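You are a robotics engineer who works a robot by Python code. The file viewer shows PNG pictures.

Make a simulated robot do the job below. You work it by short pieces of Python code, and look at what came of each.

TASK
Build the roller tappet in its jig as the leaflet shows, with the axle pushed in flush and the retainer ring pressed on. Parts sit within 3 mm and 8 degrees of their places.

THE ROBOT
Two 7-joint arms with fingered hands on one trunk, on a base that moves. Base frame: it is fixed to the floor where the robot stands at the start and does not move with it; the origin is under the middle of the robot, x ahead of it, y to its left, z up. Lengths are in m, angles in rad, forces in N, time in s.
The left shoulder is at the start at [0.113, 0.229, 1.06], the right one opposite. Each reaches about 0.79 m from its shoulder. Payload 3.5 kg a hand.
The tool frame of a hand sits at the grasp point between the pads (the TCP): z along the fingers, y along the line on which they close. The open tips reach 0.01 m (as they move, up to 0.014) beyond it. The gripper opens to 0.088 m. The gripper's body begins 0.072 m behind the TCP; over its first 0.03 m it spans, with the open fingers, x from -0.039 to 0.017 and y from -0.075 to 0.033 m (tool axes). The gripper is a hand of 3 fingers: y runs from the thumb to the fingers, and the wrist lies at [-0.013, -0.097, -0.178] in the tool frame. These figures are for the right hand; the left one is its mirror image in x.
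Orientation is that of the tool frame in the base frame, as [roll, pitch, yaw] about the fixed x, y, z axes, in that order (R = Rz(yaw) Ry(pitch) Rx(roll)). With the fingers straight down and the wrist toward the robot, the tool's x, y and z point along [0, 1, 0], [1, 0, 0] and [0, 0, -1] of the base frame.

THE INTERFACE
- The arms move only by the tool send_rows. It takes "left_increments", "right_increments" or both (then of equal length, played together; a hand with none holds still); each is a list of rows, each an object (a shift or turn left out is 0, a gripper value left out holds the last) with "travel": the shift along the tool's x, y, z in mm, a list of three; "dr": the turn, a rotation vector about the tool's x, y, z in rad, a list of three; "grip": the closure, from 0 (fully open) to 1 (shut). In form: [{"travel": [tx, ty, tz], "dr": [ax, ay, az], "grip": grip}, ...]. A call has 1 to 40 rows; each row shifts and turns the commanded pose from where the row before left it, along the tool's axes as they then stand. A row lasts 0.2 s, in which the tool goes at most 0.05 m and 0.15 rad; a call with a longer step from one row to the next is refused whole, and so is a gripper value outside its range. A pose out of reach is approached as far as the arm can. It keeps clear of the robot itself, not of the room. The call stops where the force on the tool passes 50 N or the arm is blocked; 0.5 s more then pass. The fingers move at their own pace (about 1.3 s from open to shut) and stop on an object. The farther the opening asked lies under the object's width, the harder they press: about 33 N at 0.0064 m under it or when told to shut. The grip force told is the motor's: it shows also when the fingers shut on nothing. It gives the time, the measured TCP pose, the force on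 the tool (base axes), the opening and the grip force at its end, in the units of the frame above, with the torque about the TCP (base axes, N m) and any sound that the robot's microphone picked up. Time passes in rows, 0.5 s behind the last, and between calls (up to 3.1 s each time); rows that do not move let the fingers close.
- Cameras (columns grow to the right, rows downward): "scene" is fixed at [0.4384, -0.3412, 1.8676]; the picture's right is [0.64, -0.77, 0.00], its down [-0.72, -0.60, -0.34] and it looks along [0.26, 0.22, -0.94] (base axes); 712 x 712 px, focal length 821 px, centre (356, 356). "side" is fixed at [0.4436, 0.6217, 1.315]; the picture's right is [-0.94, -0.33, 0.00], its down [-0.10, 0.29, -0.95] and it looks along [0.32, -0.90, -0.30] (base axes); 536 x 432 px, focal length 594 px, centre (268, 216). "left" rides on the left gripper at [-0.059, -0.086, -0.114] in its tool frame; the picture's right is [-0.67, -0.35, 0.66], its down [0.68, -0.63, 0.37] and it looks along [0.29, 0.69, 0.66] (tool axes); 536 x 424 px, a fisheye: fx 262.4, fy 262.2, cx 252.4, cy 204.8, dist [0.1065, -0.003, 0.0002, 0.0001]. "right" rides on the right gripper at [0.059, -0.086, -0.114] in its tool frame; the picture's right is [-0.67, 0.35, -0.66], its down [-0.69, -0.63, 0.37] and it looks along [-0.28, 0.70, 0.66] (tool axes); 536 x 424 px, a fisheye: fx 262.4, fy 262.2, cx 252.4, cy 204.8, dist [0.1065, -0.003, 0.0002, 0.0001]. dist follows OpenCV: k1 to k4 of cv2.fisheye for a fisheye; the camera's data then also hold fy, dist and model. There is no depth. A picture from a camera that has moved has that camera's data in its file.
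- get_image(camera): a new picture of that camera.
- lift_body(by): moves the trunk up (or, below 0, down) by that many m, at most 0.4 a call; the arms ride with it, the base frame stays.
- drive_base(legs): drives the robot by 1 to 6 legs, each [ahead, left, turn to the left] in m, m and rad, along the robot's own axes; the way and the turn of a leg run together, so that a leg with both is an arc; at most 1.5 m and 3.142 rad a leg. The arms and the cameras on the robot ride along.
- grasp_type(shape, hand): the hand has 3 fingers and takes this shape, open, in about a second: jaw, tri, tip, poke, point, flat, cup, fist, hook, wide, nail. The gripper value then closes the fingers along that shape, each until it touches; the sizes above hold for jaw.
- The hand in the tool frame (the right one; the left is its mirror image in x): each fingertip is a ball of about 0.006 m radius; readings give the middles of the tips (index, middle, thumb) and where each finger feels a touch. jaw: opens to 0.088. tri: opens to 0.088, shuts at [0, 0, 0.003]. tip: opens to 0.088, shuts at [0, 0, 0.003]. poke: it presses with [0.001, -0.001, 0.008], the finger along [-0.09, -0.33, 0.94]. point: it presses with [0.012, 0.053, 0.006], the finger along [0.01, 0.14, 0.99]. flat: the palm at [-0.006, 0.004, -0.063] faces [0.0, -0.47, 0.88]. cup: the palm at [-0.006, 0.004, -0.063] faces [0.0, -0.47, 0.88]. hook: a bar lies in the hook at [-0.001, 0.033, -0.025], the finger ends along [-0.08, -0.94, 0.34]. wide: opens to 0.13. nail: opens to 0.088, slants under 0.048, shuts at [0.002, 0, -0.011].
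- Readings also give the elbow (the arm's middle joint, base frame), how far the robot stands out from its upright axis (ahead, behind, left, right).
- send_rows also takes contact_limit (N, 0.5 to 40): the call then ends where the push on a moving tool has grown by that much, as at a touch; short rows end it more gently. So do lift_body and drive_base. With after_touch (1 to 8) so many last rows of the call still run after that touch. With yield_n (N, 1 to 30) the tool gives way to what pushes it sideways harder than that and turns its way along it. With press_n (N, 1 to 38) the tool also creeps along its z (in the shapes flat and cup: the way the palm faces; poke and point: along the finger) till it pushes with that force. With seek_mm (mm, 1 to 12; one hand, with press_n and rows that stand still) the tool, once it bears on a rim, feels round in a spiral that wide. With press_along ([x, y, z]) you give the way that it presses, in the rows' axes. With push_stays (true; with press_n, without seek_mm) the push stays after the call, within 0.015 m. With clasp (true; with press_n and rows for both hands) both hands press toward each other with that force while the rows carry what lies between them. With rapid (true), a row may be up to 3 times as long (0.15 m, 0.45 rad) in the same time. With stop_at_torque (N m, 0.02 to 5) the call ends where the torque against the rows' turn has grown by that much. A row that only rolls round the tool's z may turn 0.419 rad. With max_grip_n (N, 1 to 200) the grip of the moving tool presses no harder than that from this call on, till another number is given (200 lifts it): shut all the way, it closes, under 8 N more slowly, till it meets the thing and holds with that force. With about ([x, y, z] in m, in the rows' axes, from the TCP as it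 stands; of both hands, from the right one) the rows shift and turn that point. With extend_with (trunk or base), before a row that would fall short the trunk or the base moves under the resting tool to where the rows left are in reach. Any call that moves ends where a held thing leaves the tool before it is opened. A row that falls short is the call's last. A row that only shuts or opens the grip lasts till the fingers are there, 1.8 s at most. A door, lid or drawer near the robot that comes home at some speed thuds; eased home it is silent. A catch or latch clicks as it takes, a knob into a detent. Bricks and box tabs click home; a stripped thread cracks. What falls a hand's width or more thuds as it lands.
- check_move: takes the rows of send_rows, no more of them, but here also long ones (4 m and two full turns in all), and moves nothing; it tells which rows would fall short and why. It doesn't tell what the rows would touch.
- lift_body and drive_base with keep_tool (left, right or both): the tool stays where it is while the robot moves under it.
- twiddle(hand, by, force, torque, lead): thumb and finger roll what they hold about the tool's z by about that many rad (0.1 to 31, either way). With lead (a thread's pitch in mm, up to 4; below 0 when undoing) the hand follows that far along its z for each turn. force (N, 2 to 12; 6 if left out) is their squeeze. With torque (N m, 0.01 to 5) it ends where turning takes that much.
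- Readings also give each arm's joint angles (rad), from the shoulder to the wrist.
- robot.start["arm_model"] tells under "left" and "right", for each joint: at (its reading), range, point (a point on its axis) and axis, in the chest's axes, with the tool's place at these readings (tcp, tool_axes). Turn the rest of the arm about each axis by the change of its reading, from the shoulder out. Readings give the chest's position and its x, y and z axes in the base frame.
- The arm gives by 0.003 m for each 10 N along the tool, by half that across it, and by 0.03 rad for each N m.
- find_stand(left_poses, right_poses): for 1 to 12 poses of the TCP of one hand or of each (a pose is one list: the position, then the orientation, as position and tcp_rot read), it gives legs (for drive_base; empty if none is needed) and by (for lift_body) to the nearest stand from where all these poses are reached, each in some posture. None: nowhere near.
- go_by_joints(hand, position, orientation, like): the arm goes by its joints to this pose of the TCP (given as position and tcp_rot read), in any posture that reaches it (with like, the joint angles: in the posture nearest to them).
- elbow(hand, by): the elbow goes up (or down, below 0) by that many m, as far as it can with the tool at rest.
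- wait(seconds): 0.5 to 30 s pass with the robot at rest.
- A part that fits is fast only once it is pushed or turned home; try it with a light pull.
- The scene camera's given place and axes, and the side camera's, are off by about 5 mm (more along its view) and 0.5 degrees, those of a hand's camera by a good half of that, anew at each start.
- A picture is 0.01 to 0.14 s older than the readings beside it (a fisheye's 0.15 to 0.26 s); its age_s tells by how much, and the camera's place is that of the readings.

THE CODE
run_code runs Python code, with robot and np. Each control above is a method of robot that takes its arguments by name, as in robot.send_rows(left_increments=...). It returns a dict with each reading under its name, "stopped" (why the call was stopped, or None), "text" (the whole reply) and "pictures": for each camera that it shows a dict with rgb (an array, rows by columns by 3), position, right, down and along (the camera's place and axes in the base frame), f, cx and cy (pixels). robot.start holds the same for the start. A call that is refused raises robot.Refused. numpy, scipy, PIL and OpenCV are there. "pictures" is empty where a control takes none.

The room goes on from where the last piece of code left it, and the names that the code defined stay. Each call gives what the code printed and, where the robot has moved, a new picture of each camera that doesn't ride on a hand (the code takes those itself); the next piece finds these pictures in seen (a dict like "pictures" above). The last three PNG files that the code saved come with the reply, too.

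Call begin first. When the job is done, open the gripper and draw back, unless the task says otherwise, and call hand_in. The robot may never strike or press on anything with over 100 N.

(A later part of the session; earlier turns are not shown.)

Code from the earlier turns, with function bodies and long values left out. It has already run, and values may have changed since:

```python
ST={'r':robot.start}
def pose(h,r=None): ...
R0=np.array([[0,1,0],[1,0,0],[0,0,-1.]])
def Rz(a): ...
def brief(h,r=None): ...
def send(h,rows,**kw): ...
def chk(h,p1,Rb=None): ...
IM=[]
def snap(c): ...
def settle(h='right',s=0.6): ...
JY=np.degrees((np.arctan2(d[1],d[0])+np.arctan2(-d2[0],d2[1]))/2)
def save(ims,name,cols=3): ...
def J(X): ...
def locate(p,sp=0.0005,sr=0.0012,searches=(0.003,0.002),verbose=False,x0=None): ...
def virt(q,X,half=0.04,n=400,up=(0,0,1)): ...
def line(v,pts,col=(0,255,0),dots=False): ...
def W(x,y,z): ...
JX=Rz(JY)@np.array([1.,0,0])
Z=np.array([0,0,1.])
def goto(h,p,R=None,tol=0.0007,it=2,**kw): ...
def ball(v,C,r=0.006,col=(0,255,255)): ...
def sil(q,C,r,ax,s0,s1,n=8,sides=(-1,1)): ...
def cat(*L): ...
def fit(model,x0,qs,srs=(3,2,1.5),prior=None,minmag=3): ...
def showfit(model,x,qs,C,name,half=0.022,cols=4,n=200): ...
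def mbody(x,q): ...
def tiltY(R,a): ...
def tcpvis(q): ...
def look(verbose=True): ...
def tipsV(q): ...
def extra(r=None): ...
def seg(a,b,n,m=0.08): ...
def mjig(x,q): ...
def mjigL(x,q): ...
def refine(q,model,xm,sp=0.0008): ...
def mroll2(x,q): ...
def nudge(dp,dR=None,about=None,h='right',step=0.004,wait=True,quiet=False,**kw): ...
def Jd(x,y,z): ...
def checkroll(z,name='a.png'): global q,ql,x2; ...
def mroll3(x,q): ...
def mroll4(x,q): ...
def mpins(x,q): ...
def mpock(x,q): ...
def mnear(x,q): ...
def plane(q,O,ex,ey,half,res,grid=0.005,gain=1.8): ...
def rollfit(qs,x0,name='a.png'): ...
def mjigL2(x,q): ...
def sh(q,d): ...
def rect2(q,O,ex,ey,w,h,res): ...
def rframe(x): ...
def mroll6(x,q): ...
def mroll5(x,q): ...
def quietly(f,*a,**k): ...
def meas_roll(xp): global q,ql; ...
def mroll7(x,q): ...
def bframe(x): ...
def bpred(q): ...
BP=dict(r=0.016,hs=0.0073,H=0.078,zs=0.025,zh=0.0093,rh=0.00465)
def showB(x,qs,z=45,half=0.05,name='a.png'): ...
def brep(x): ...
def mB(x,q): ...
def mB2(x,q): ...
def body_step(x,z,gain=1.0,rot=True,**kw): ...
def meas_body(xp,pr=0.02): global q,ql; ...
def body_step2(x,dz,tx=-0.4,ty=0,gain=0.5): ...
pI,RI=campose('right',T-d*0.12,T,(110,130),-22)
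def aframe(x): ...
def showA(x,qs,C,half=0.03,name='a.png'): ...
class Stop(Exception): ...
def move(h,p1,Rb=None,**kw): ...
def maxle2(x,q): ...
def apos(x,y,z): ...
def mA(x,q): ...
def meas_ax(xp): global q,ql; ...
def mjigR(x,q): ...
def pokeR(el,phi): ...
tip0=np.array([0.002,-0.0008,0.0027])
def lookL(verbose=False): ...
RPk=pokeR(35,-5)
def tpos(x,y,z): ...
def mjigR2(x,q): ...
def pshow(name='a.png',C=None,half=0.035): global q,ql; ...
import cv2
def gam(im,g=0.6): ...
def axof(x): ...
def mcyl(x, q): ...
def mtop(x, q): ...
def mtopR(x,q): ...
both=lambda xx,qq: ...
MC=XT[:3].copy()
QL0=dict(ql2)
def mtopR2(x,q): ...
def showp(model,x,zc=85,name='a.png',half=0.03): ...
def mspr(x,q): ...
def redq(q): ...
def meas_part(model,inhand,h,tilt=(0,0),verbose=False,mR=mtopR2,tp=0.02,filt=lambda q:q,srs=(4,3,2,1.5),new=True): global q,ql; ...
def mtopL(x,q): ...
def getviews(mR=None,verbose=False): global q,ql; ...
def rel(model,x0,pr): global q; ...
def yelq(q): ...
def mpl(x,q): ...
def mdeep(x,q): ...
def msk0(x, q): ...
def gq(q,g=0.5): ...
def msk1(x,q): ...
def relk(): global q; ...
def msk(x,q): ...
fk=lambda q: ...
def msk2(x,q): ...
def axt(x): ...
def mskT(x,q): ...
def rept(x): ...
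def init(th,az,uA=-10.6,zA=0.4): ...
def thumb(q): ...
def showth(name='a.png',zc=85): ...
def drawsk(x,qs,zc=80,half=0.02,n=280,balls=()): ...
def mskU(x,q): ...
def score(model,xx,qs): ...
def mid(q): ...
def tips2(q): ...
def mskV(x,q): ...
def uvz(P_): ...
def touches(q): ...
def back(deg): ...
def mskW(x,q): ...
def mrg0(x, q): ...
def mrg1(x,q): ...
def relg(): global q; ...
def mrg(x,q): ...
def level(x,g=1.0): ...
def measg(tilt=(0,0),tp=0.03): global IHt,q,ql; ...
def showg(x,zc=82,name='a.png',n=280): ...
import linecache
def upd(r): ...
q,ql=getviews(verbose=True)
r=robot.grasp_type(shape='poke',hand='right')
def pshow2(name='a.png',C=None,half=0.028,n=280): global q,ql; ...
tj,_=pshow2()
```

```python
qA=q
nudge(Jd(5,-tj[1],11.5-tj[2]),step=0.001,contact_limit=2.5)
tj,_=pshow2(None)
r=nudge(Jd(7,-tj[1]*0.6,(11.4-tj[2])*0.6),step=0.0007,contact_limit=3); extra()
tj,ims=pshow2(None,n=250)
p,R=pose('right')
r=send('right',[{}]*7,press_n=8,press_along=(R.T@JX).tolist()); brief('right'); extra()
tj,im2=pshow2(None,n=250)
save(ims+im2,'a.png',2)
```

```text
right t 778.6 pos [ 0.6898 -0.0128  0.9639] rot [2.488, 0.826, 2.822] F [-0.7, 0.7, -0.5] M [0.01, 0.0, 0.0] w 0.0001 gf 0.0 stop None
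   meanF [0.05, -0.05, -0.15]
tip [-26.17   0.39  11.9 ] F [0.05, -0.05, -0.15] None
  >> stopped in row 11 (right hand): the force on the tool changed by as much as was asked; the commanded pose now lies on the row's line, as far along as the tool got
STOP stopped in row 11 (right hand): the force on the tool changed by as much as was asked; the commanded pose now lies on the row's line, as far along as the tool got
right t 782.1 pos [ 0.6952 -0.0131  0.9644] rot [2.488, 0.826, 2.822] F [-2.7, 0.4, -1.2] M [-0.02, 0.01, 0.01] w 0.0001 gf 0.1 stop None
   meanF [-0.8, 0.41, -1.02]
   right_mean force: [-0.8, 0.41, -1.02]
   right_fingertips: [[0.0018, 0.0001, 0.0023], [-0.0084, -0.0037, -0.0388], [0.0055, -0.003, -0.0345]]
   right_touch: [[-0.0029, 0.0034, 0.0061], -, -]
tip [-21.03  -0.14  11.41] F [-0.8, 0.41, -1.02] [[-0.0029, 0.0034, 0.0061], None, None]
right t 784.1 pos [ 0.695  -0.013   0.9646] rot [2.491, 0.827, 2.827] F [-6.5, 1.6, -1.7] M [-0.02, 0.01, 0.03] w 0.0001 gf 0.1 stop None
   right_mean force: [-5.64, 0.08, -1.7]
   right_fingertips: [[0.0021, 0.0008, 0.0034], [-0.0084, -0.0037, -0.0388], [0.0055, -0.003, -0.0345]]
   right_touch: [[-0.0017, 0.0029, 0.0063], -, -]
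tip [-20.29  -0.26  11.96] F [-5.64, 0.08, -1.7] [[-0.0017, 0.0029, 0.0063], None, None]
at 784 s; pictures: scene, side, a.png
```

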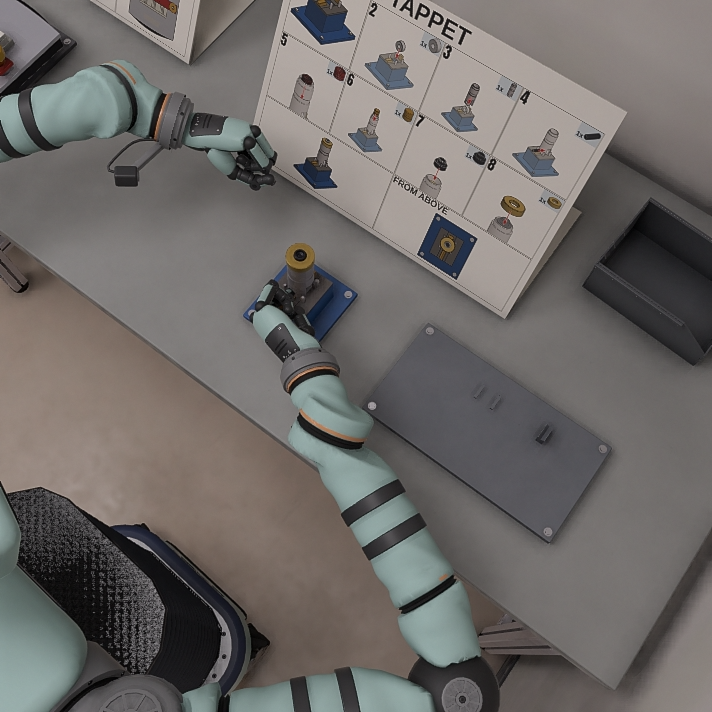

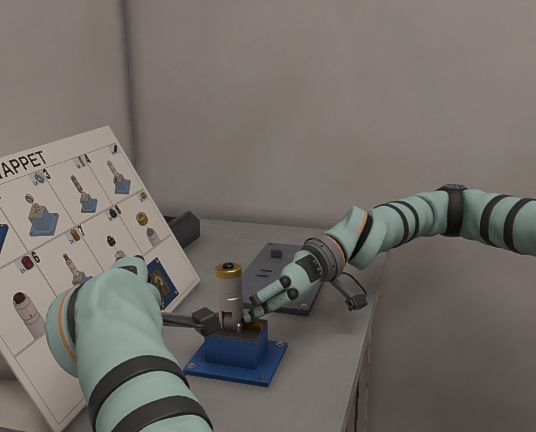

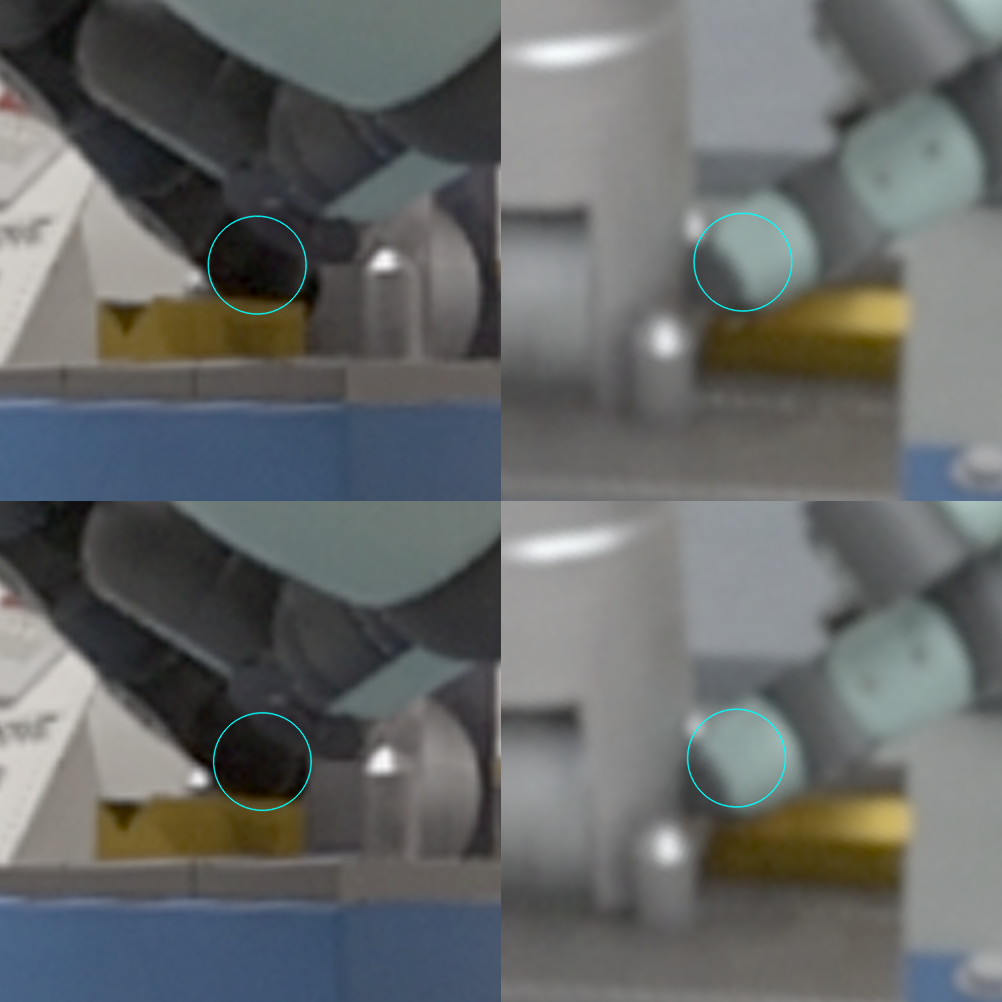

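```python
nudge(Jd(-4,0,0),step=0.001,quiet=True)
nudge(Jd(-9,0,1.5),step=0.002,quiet=True)
tj,_=pshow2(None)
ims=[]
for qq in (qA,q):
    v=virt(gq(qq,0.5),W(-16,0,9.7),0.011,250); im=v['rgb'].copy()
    ims.append(np.clip((im.astype(float)-40)*2.0,0,255).astype(np.uint8))
ims+=[virt(gq(l_,0.6),W(0,0,20),0.028,250)['rgb'] for l_ in (QL0,ql)]
save(ims,'a.png',2)
```

```text
tip [-29.02   0.02  12.47] F [-0.01, 0.1, 0.08] None
at 788 s; pictures: scene, side, a.png
```

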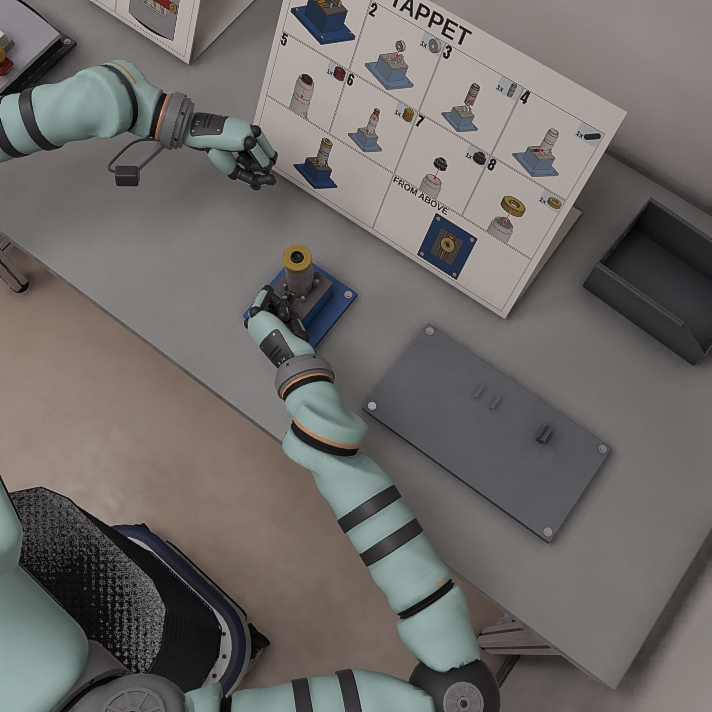

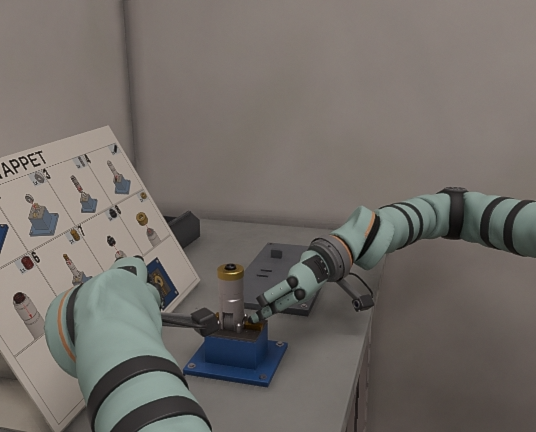

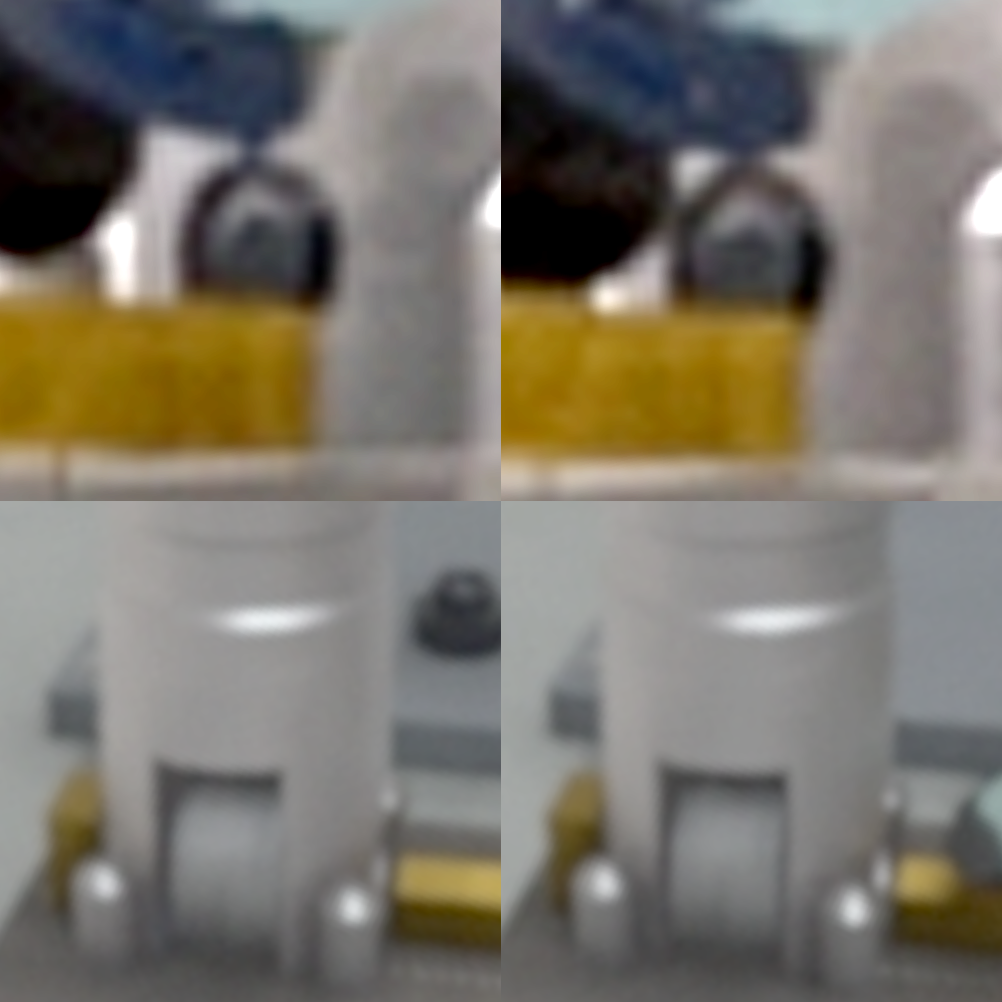

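```python
nudge(Jd(6,-tj[1],11.3-tj[2]),step=0.001,contact_limit=2.5)
tj,_=pshow2(None)
r=nudge(Jd(0,0,-2.0),step=0.0004,contact_limit=2.5); extra()
tj,ims=pshow2(None,n=250)
r=nudge(Jd(-21.3-tj[0]+3.0,0,-0.3),step=0.0005,contact_limit=8); extra()
tj,ims=pshow2(None,n=250,C=W(-10,0,25),half=0.04)
save(ims,'a.png',2)
```

```text
right t 790.7 pos [ 0.6926 -0.0145  0.9638] rot [2.488, 0.825, 2.821] F [-0.3, 0.5, 0.8] M [0.0, 0.01, -0.01] w 0.0001 gf 0.1 stop None
   meanF [0.13, 0.2, -0.12]
tip [-23.19  -0.31  11.9 ] F [0.13, 0.2, -0.12] None
right t 792.8 pos [ 0.691  -0.0147  0.9642] rot [2.488, 0.825, 2.823] F [-0.1, 0.6, 2.2] M [-0.02, 0.0, 0.01] w 0.0001 gf 0.1 stop None
   meanF [0.53, 0.56, 1.15]
   right_mean force: [0.53, 0.56, 1.15]
   right_fingertips: [[0.0018, -0.0009, 0.0017], [-0.0084, -0.0037, -0.0388], [0.0051, -0.0026, -0.0339]]
   right_touch: [[0.0043, -0.0027, 0.0039], -, -]
tip [-23.17  -1.23  10.83] F [0.53, 0.56, 1.15] [[0.0043, -0.0027, 0.0039], None, None]
right t 795.8 pos [ 0.6961 -0.0133  0.9627] rot [2.489, 0.826, 2.825] F [-4.7, 1.2, 1.3] M [-0.01, 0.0, 0.0] w 0.0001 gf 0.1 stop None
   meanF [-5.05, 1.52, 1.38]
   right_mean force: [-5.05, 1.52, 1.38]
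   right_fingertips: [[0.0016, -0.0006, 0.001], [-0.0084, -0.0037, -0.0388], [0.0044, -0.0025, -0.0341]]
   right_touch: [[-0.0009, 0.0007, 0.006], -, -]
tip [-19.39  -0.97  10.05] F [-5.05, 1.52, 1.38] [[-0.0009, 0.0007, 0.006], None, None]
at 796 s; pictures: scene, side, a.png
```

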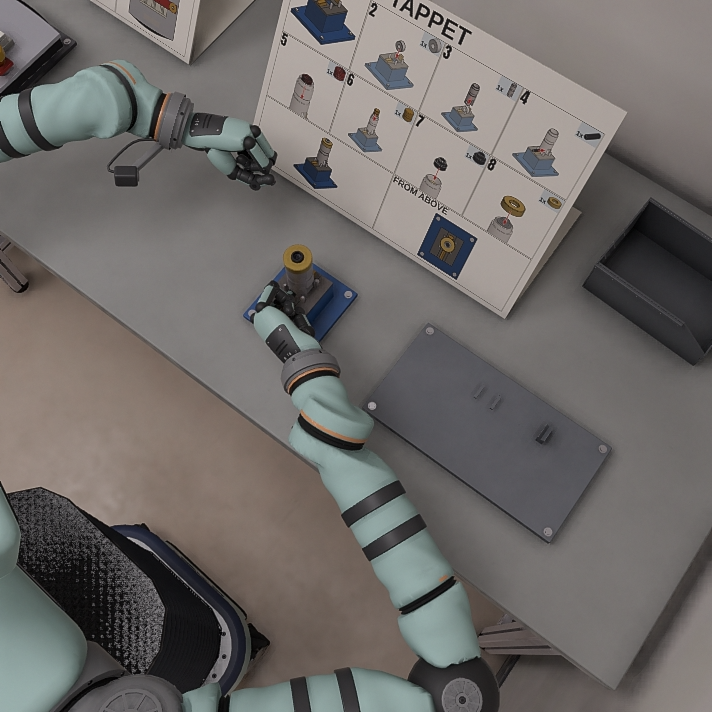

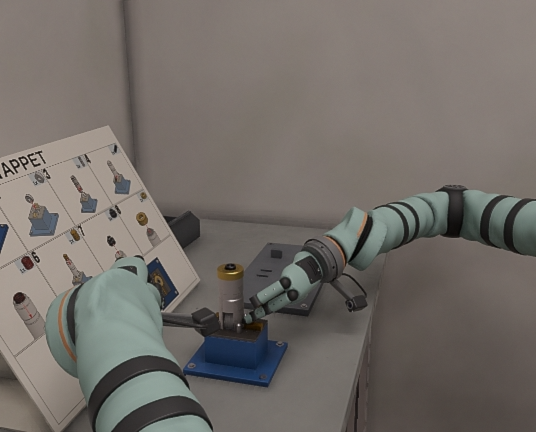

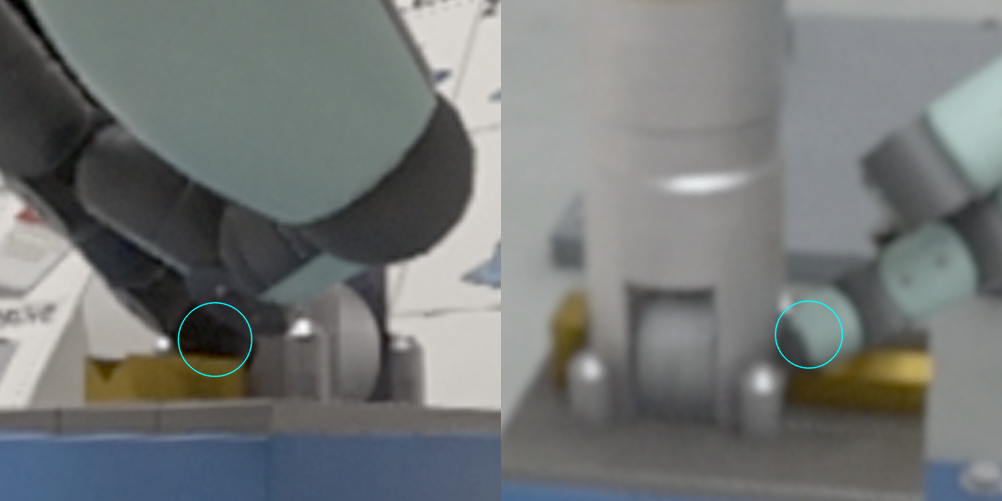

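```python
p,R=pose('right')
stp=(R.T@Jd(0.5,0.03,0)*1000).tolist()
for i in range(4):
    r=send('right',[{'travel':stp}]*2+[{}]*3); F=np.array(r['right_mean force']); print(F,r['right_touch'],r['stopped'])
    if -F@JX>13: break
tj,ims=pshow2('a.png',n=250,C=W(-10,0,25),half=0.04)
```

```text
[-4.32  1.06  1.52] [[-0.0017, 0.0011, 0.0062], None, None] None
[-6.72  0.97  1.34] [[-0.0009, 0.0007, 0.006], None, None] None
[-10.02  -0.18  -0.61] [[-0.0018, 0.0031, 0.0061], None, None] None
[-12.53  -2.56  -1.59] [[-0.0003, 0.0055, 0.0074], None, None] None
tip [-18.91  -1.46  10.14] F [-12.53, -2.56, -1.59] [[-0.0003, 0.0055, 0.0074], None, None]
at 801 s; pictures: scene, side, a.png
```

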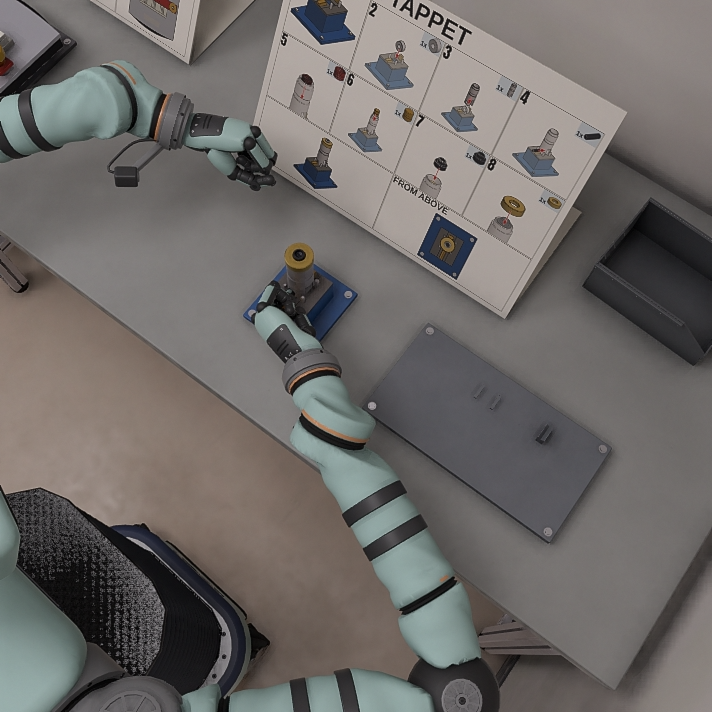

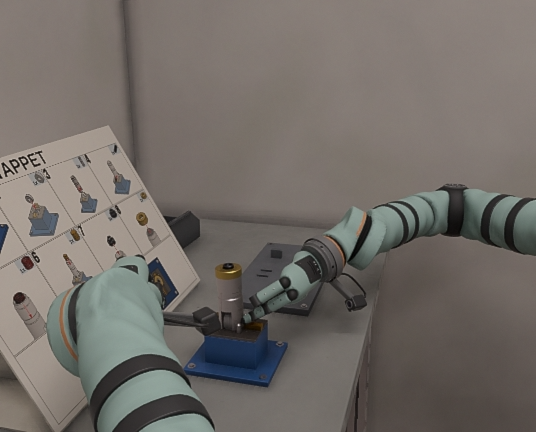

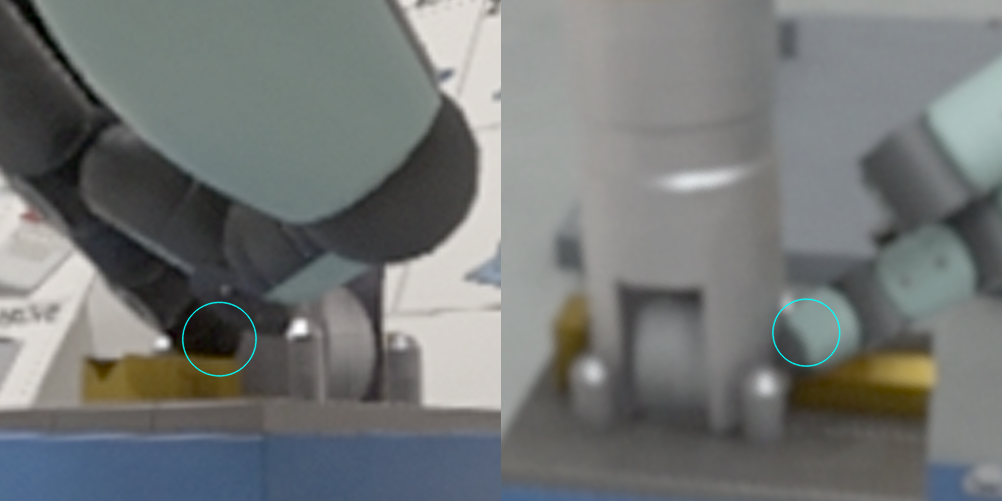

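```python
nudge(Jd(-7,0,0.3),step=0.0008)
nudge(Jd(-9,0.5,2),step=0.002,quiet=True)
tj,_=pshow2(None)
ims=[]
for qq in (qA,q):
    v=virt(gq(qq,0.5),W(-16,0,9.7),0.014,250); im=v['rgb'].copy()
    ims.append(np.clip((im.astype(float)-40)*2.0,0,255).astype(np.uint8))
ims+=[virt(gq(l_,0.6),W(0,0,20),0.028,250)['rgb'] for l_ in (QL0,ql)]
save(ims,'a.png',2)
```

```text
right t 804.0 pos [ 0.6934 -0.0143  0.9629] rot [2.49, 0.826, 2.826] F [0.2, -0.2, 0.2] M [-0.02, 0.0, 0.01] w 0.0001 gf 0.0 stop None
   meanF [-0.54, -0.44, -0.72]
tip [-29.93   0.51  12.66] F [0.01, 0.01, -0.36] None
at 806 s; pictures: scene, side, a.png
```

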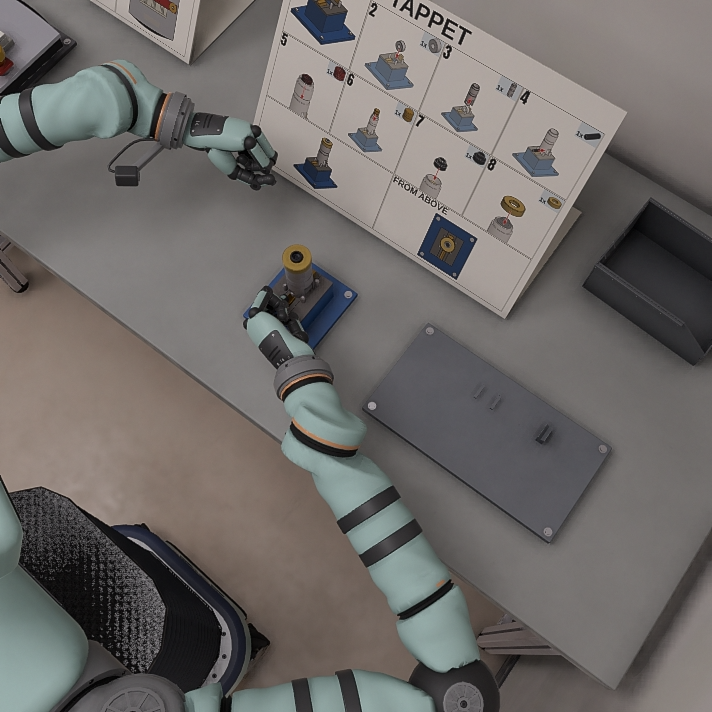

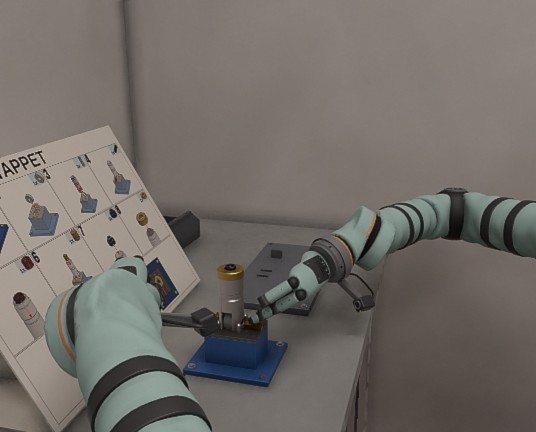

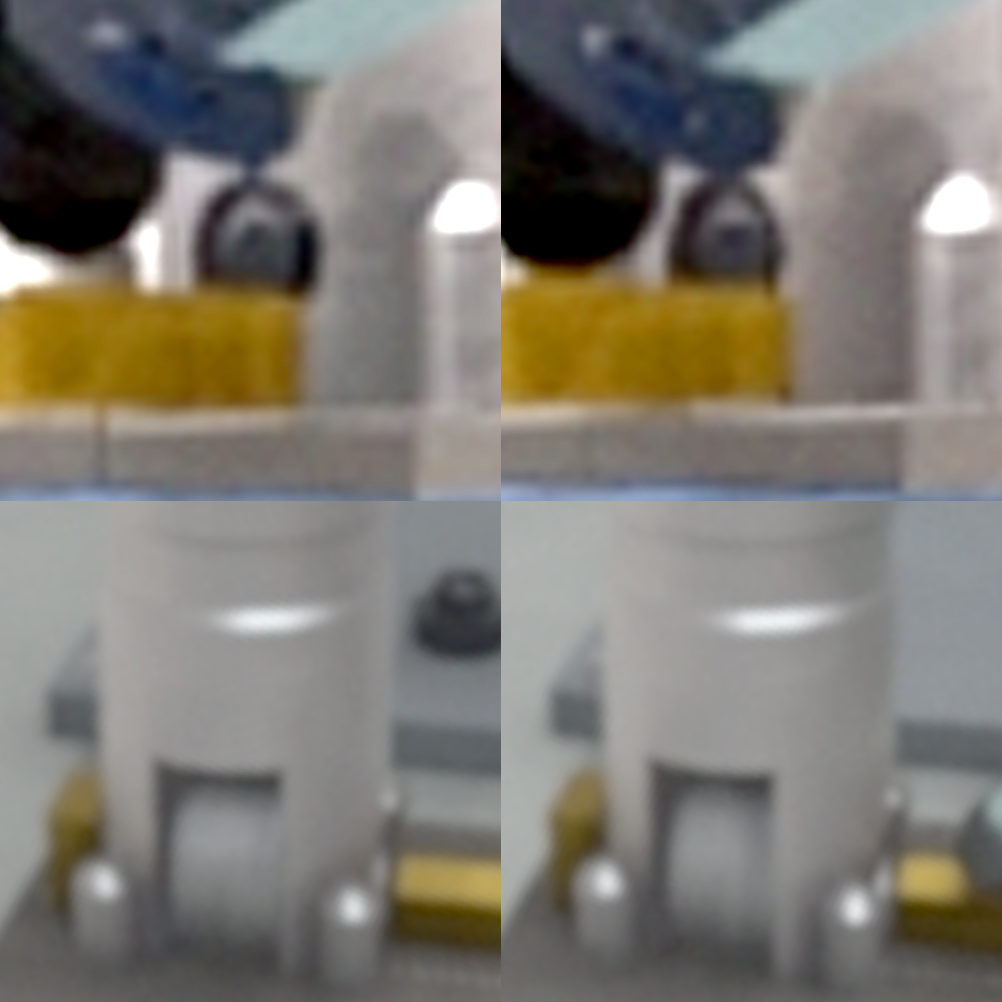

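```python
nudge(Jd(-25,0,12),step=0.006,quiet=True)
move('right',np.array([0.64,-0.06,1.06]),RPk,step=0.015,quiet=True)
move('right',np.array([0.66,-0.10,1.09]),R0,step=0.02,rstep=0.12,quiet=True)
r=robot.grasp_type(shape='tri',hand='right'); upd(r)
move('right',MC+[0,0,0.045],Rz(-2)@R0,step=0.02,grip=0.46,quiet=True)
goto('right',MC+[0,0,0.022],Rz(-2)@R0,step=0.008)
q,ql=getviews(verbose=True)
def mslot(x,q):  # body centre dx,dy (m), yaw
    O=W(0,0,0.4)+np.r_[x[:2],0];R=Rz(JY+np.degrees(x[2]));r=0.016;hs=BP['hs'];yy=np.sqrt(r*r-hs*hs);T=lambda a,b,c:O+R@np.array([a,b,c])
    L=[seg(T(s*hs,yy,0.006 if q['cam']=='left' else 0.013),T(s*hs,yy,0.023),12) for s in(-1,1)]
    L+=[sil(q,O,r,Z,0.016,0.036,12),sil(q,O,r,Z,0.046,0.064,10)]
    return cat(*L)
def yawL(l_,y0=0):
    x=quietly(fit,mslot,[0.0003,0.0003,np.radians(y0)],[l_],(2.5,1.5,1.2),prior=[.002,1e-5,.2],minmag=2);return x
xa=yawL(QL0); xb=yawL(ql,-4)
print('before',xa[:2]*1000,np.degrees(xa[2]),'now',xb[:2]*1000,np.degrees(xb[2]))
save(showfit(mslot,xa,[gq(QL0,.7)],W(0,0,30),None,half=0.04,n=280)+showfit(mslot,xb,[gq(ql,.7)],W(0,0,30),None,half=0.04,n=280),'a.png',2)
```

```text
right t 820.0 pos [ 0.716  -0.0111  1.0487] rot [3.132, 0.003, 1.536] F [0.3, -0.3, 0.3] M [0.02, 0.01, 0.0] w 0.0472 gf 0.0 stop None
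left shift mm [-0.02 -0.01  0.  ] (np.float64(0.0861058458685875), np.float64(-0.007915112189948559), np.float32(0.92202383))
before [0.3217 0.3002] -0.6498280982612096 now [0.0077 0.3001] -5.836981054426262
at 820 s; pictures: scene, side, a.png
```

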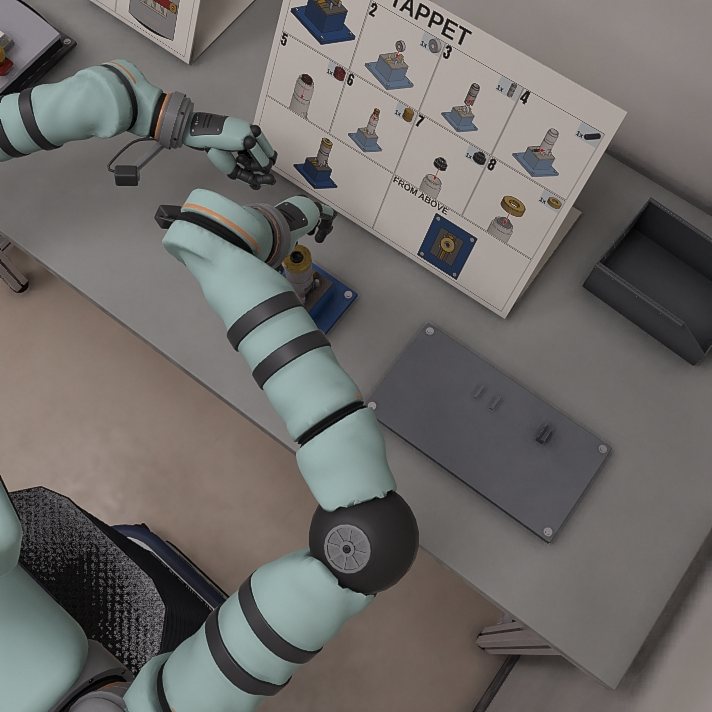

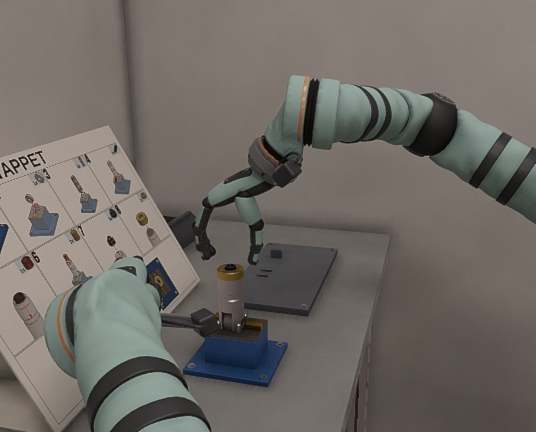

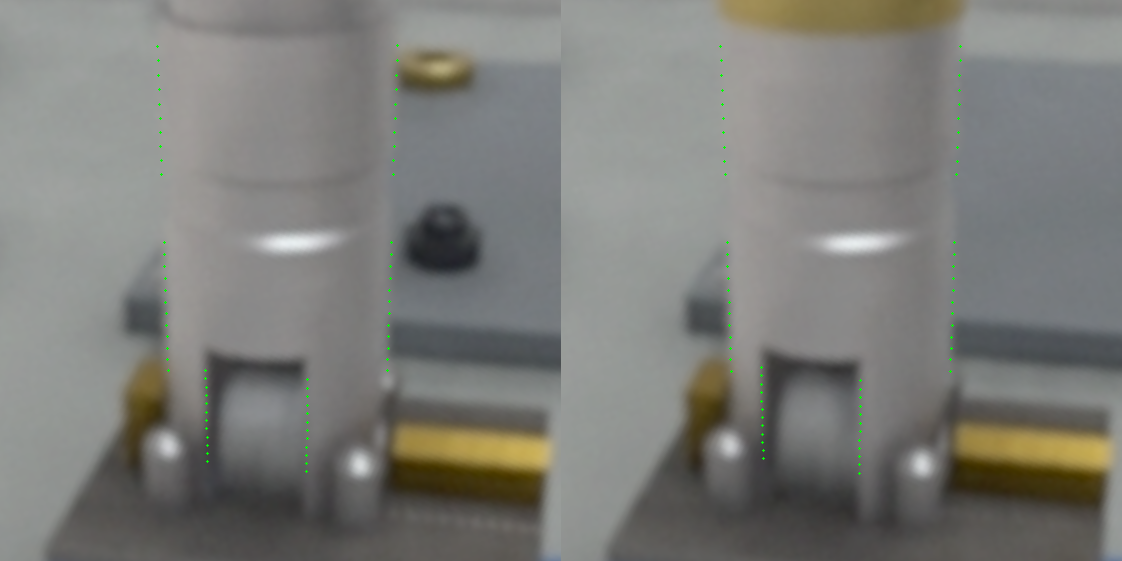

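```python
tgt=MC+[0.0005,0.0003,-0.0003]
nudge(tgt+Z*0.008-q['vp'],step=0.003,contact_limit=2.5,quiet=True)
q,ql=getviews()
nudge(tgt-q['vp'],step=0.002,contact_limit=2.5)
q,ql=getviews(); print((q['vp']-MC)*1000,(tipsV(q)-MC)*1000)
r=send('right',[{'grip':1.0}],max_grip_n=6); settle('right',0.6); brief('right'); extra()
q,ql=getviews(); xb=yawL(ql,-5); print('yaw',np.degrees(xb[2]),xb[0]*1000)
nudge(np.zeros(3),dR=Rz(3),about=MC,step=0.0005)
nudge(np.zeros(3),dR=Rz(2.5),about=MC,step=0.0005)
q,ql=getviews(); xb=yawL(ql,-1.5); print('yaw',np.degrees(xb[2]),xb[0]*1000)
save([virt(gq(q,.7),W(0,0,60),0.05,280)['rgb']]+showfit(mslot,xb,[gq(ql,.7)],W(0,0,45),None,half=0.055,n=280),'a.png',2)
```

```text
right t 823.7 pos [ 0.7146 -0.0095  1.0271] rot [3.133, 0.003, 1.536] F [0.3, 0.0, 0.3] M [0.02, 0.03, 0.03] w 0.0472 gf 0.2 stop None
   meanF [0.14, -0.02, 0.09]
[0.3981 0.4145 0.0169] [[ 30.9431   6.2158  -2.5083]
 [ 30.1427  -7.8669  -3.0511]
 [-28.8684   1.2467  -3.4791]]
right t 825.6 pos [ 0.7147 -0.0093  1.0269] rot [3.135, 0.002, 1.535] F [0.6, 0.5, 0.1] M [0.01, 0.0, -0.02] w 0.0277 gf 4.6 stop None
   right_mean force: [-0.18, 0.34, 0.03]
   right_fingertips: [[0.0065, 0.0191, 0.0026], [-0.0078, 0.0187, 0.0028], [0.0, -0.0222, 0.0029]]
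   right_touch: [[0.0057, 0.0154, 0.0029], [-0.0064, 0.0154, 0.0033], [-0.0012, -0.017, 0.0029]]
yaw -6.098771818359821 -0.08405849126432291
right t 826.8 pos [ 0.7145 -0.0097  1.0272] rot [3.137, 0.007, 1.589] F [0.4, 0.7, 0.2] M [-0.03, 0.01, -0.03] w 0.0276 gf 4.1 stop None
   meanF [-0.04, 0.31, 0.11]
right t 827.9 pos [ 0.7165 -0.0092  1.027 ] rot [3.141, 0.008, 1.628] F [0.1, 0.1, -0.1] M [0.0, 0.02, -0.02] w 0.0277 gf 4.5 stop None
   meanF [-0.17, -0.14, -0.37]
yaw 0.10171995862424546 0.23023500860537158
at 828 s; pictures: scene, side, a.png
```

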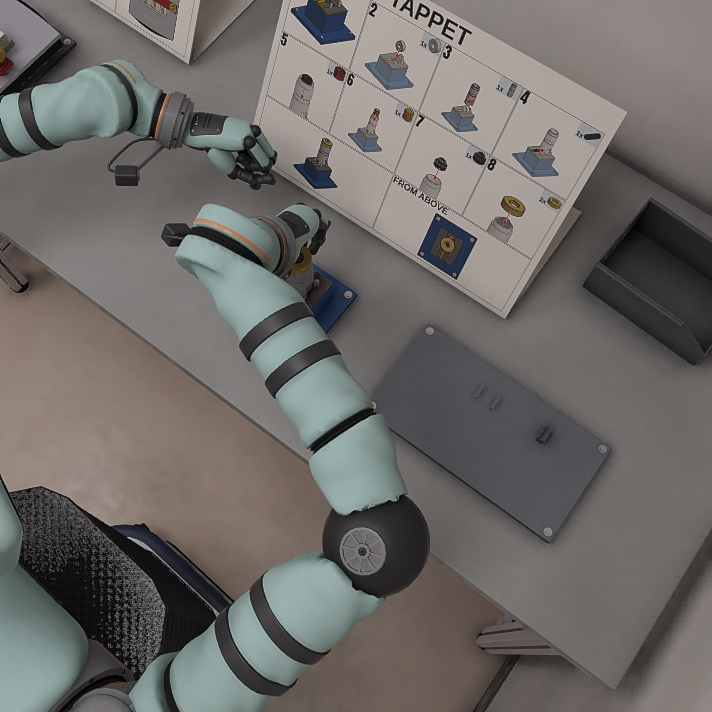

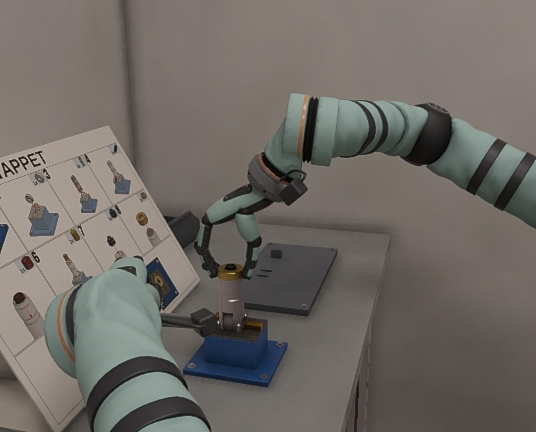

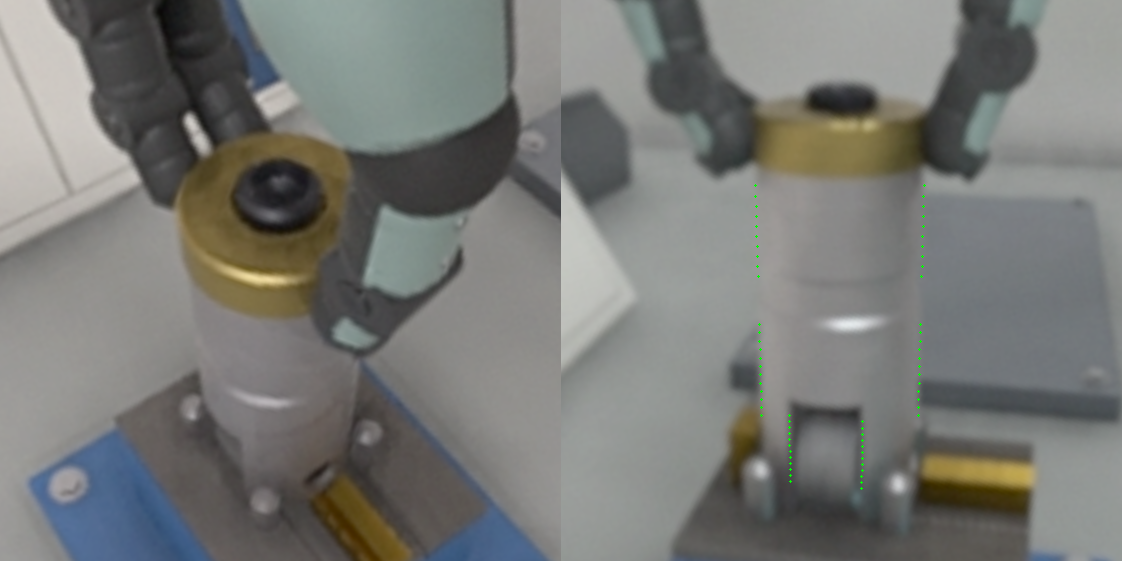

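```python
nudge(Z*0.0015,step=0.0005); extra()
q,ql=getviews(); ims=[virt(gq(ql,.7),W(0,0,45),0.055,250)['rgb']]
nudge(-Z*0.0017,step=0.0005)
r=send('right',[{'grip':0.45}]); settle('right',0.6)
nudge(Z*0.035,step=0.006)
q,ql=getviews(verbose=True); xb=yawL(ql,0); print('yaw',np.degrees(xb[2]),xb[0]*1000)
ims+=showfit(mslot,xb,[gq(ql,.7)],W(0,0,45),None,half=0.055,n=250)
ims+=[virt(gq(q,.6),W(-14,0,10),0.02,250)['rgb'],virt(gq(q,.7),W(0,0,45),0.055,250)['rgb']]
save(ims,'a.png',2)
```

```text
right t 829.9 pos [ 0.7164 -0.0098  1.0275] rot [3.141, 0.008, 1.628] F [0.8, 0.4, -2.1] M [0.0, -0.02, 0.0] w 0.0269 gf 5.9 stop None
   meanF [-0.09, 0.04, -2.38]
   right_mean force: [-0.09, 0.04, -2.38]
   right_fingertips: [[0.0065, 0.0191, 0.0026], [-0.0078, 0.0187, 0.0028], [0.0003, -0.0226, 0.0036]]
   right_touch: [[0.0056, 0.0152, 0.0037], [-0.0063, 0.015, 0.0034], [-0.0002, -0.0168, 0.0029]]
right t 831.7 pos [ 0.7165 -0.0102  1.029 ] rot [3.14, 0.008, 1.628] F [1.1, -0.7, 0.2] M [-0.02, -0.05, 0.0] w 0.0262 gf 4.4 stop None
   meanF [0.61, -0.6, -0.16]
right t 836.4 pos [ 0.716  -0.0091  1.0622] rot [3.141, 0.008, 1.628] F [-0.1, 0.0, 0.2] M [-0.02, -0.01, -0.01] w 0.0492 gf 0.1 stop None
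   meanF [-0.12, -0.27, 0.2]
left shift mm [-0.11 -0.01 -0.04] (np.float64(0.3532020151615143), np.float64(0.13141173124313354), np.float32(0.9226348))
yaw -0.8866003243443688 0.021575025161035755
at 836 s; pictures: scene, side, a.png
```

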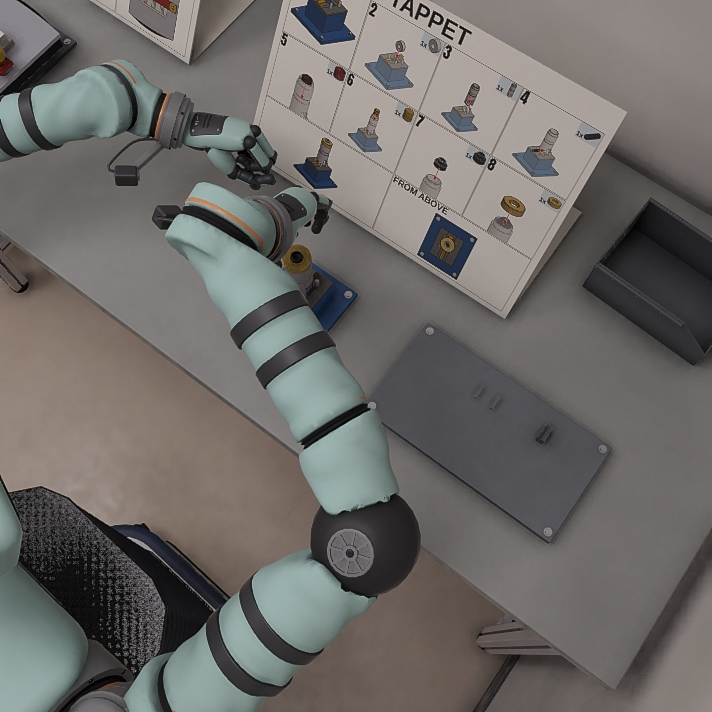

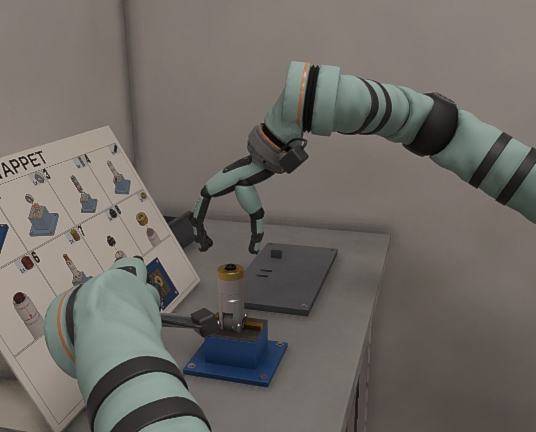

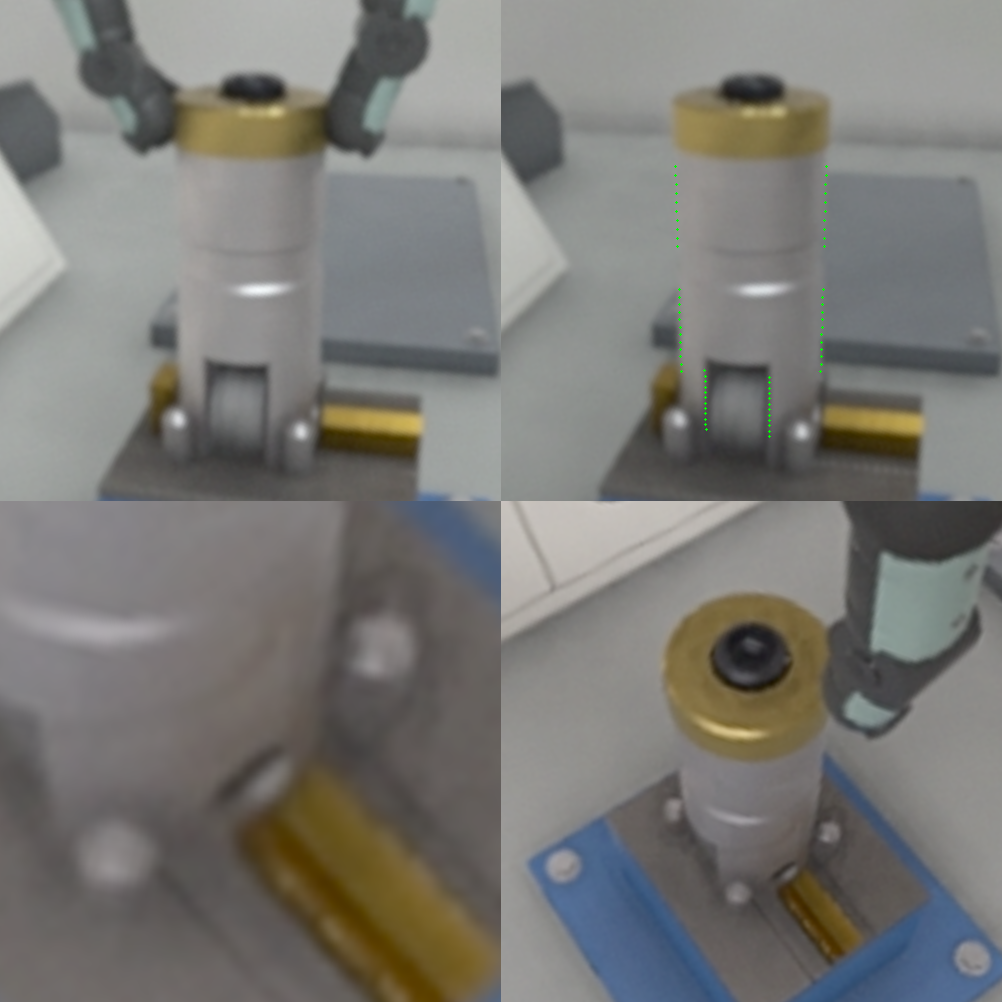

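```python
old=[p for p in IM if p['cam']=='right' and abs(p['tp'][2]-1.0609)<0.0004 and abs(p['tp'][0]-0.7147)<0.0004]
print([p['id'] for p in old])
qo=locate(old[-1])
def holeov(v,xt_):
    a=np.linspace(0,2*np.pi,40)
    line(v,np.array([W(-np.sqrt(256-(4.65*np.cos(t))**2),4.65*np.cos(t),9.7+4.65*np.sin(t)) for t in a]),(0,255,0),True)
    line(v,np.array([W(xt_,4.1*np.cos(t),9.5+4.1*np.sin(t)) for t in a]),(255,0,0),True)
ims=[]
for qq in (qo,q):
    v=virt(gq(qq,.6),W(-16,0,9.7),0.010,200); ims.append(v['rgb'].copy())
for qq in (qo,q):
    v=virt(gq(qq,.6),W(-16,0,9.7),0.010,200); holeov(v,-15); ims.append(v['rgb'])
save(ims,'a.png',2)
print(pI,np.round(RI,2))
```

```text
[406]
[ 0.7083 -0.107   0.9642] [[ 0.19  0.8   0.57]
 [ 0.98 -0.09 -0.2 ]
 [-0.11  0.6  -0.8 ]]
at 836 s; pictures: a.png
```

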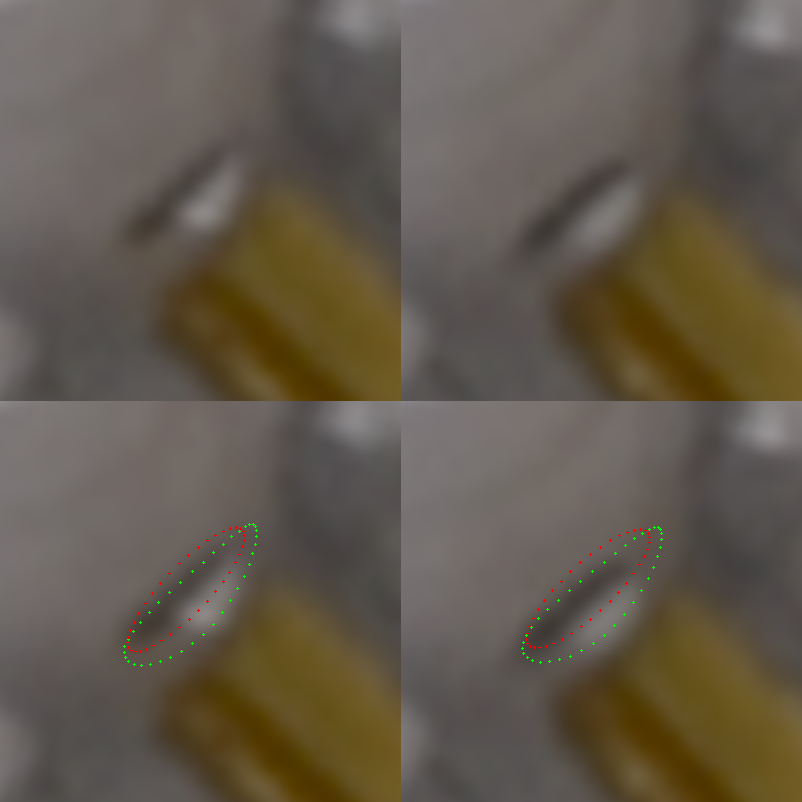

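```python
p,R=pose('right')
move('right',p+[-0.02,-0.02,0.04],R,step=0.015,quiet=True)
pr=np.array([0.56,-0.28,1.13]); print(chk('right',pr,R0))
move('right',pr,R0,step=0.03)
upd(robot.grasp_type(shape='jaw',hand='right'))
pl,Rl=pose('left')
p1=pl+np.array([-0.05,0.03,0.08]); print(chk('left',p1,Rl))
move('left',p1,Rl,step=0.015,contact_limit=6)
p2=np.array([0.58,0.26,1.15]); print(chk('left',p2,Rl))
move('left',p2,Rl,step=0.025)
upd(robot.grasp_type(shape='jaw',hand='left'))
settle('right',2.0); brief('right'); brief('left')
sc=snap('scene'); sd=snap('side')
a=cv2.resize(sc['rgb'][220:380,220:380],None,fx=3.5,fy=3.5,interpolation=cv2.INTER_CUBIC)
b_=cv2.resize(sd['rgb'][240:400,155:315],None,fx=3.5,fy=3.5,interpolation=cv2.INTER_CUBIC)
save([gam(a,0.8),gam(b_,0.8)],'a.png',2)
```

```text
every row is in reach
right fingertips at the last pose, as now bent (base frame): [[0.59, -0.272, 1.125], [0.59, -0.287, 1.125], [0.529, -0.281, 1.126]]
right t 840.6 pos [ 0.5603 -0.2804  1.129 ] rot [3.14, -0.002, 1.576] F [-0.5, -0.3, 0.6] M [0.02, 0.01, 0.03] w 0.0489 gf 0.1 stop None
every row is in reach
left fingertips at the last pose, as now bent (base frame): [[0.713, 0.147, 1.125], [0.723, 0.153, 1.121], [0.719, 0.109, 1.113]]
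left t 846.1 pos [0.7269 0.1164 1.0894] rot [2.503, 0.225, 0.55] F [-0.2, -0.4, 0.3] M [-0.02, 0.0, -0.01] w 0.0 gf 0.0 stop None
every row is in reach
left fingertips at the last pose, as now bent (base frame): [[0.566, 0.291, 1.185], [0.576, 0.297, 1.181], [0.572, 0.253, 1.174]]
left t 849.0 pos [0.5792 0.2598 1.1482] rot [2.502, 0.223, 0.55] F [-0.6, -0.5, -0.8] M [-0.04, 0.02, 0.04] w 0.0 gf 0.0 stop None
right t 852.1 pos [ 0.5589 -0.2793  1.1285] rot [3.139, -0.002, 1.576] F [-0.5, -0.2, -0.7] M [-0.01, 0.01, -0.01] w 0.0805 gf 0.0 stop None
left t 852.1 pos [0.5794 0.2597 1.1481] rot [2.502, 0.223, 0.55] F [0.1, -0.8, 0.0] M [0.01, 0.02, 0.0] w 0.0824 gf 0.1 stop None
at 852 s; pictures: scene, side, a.png
```

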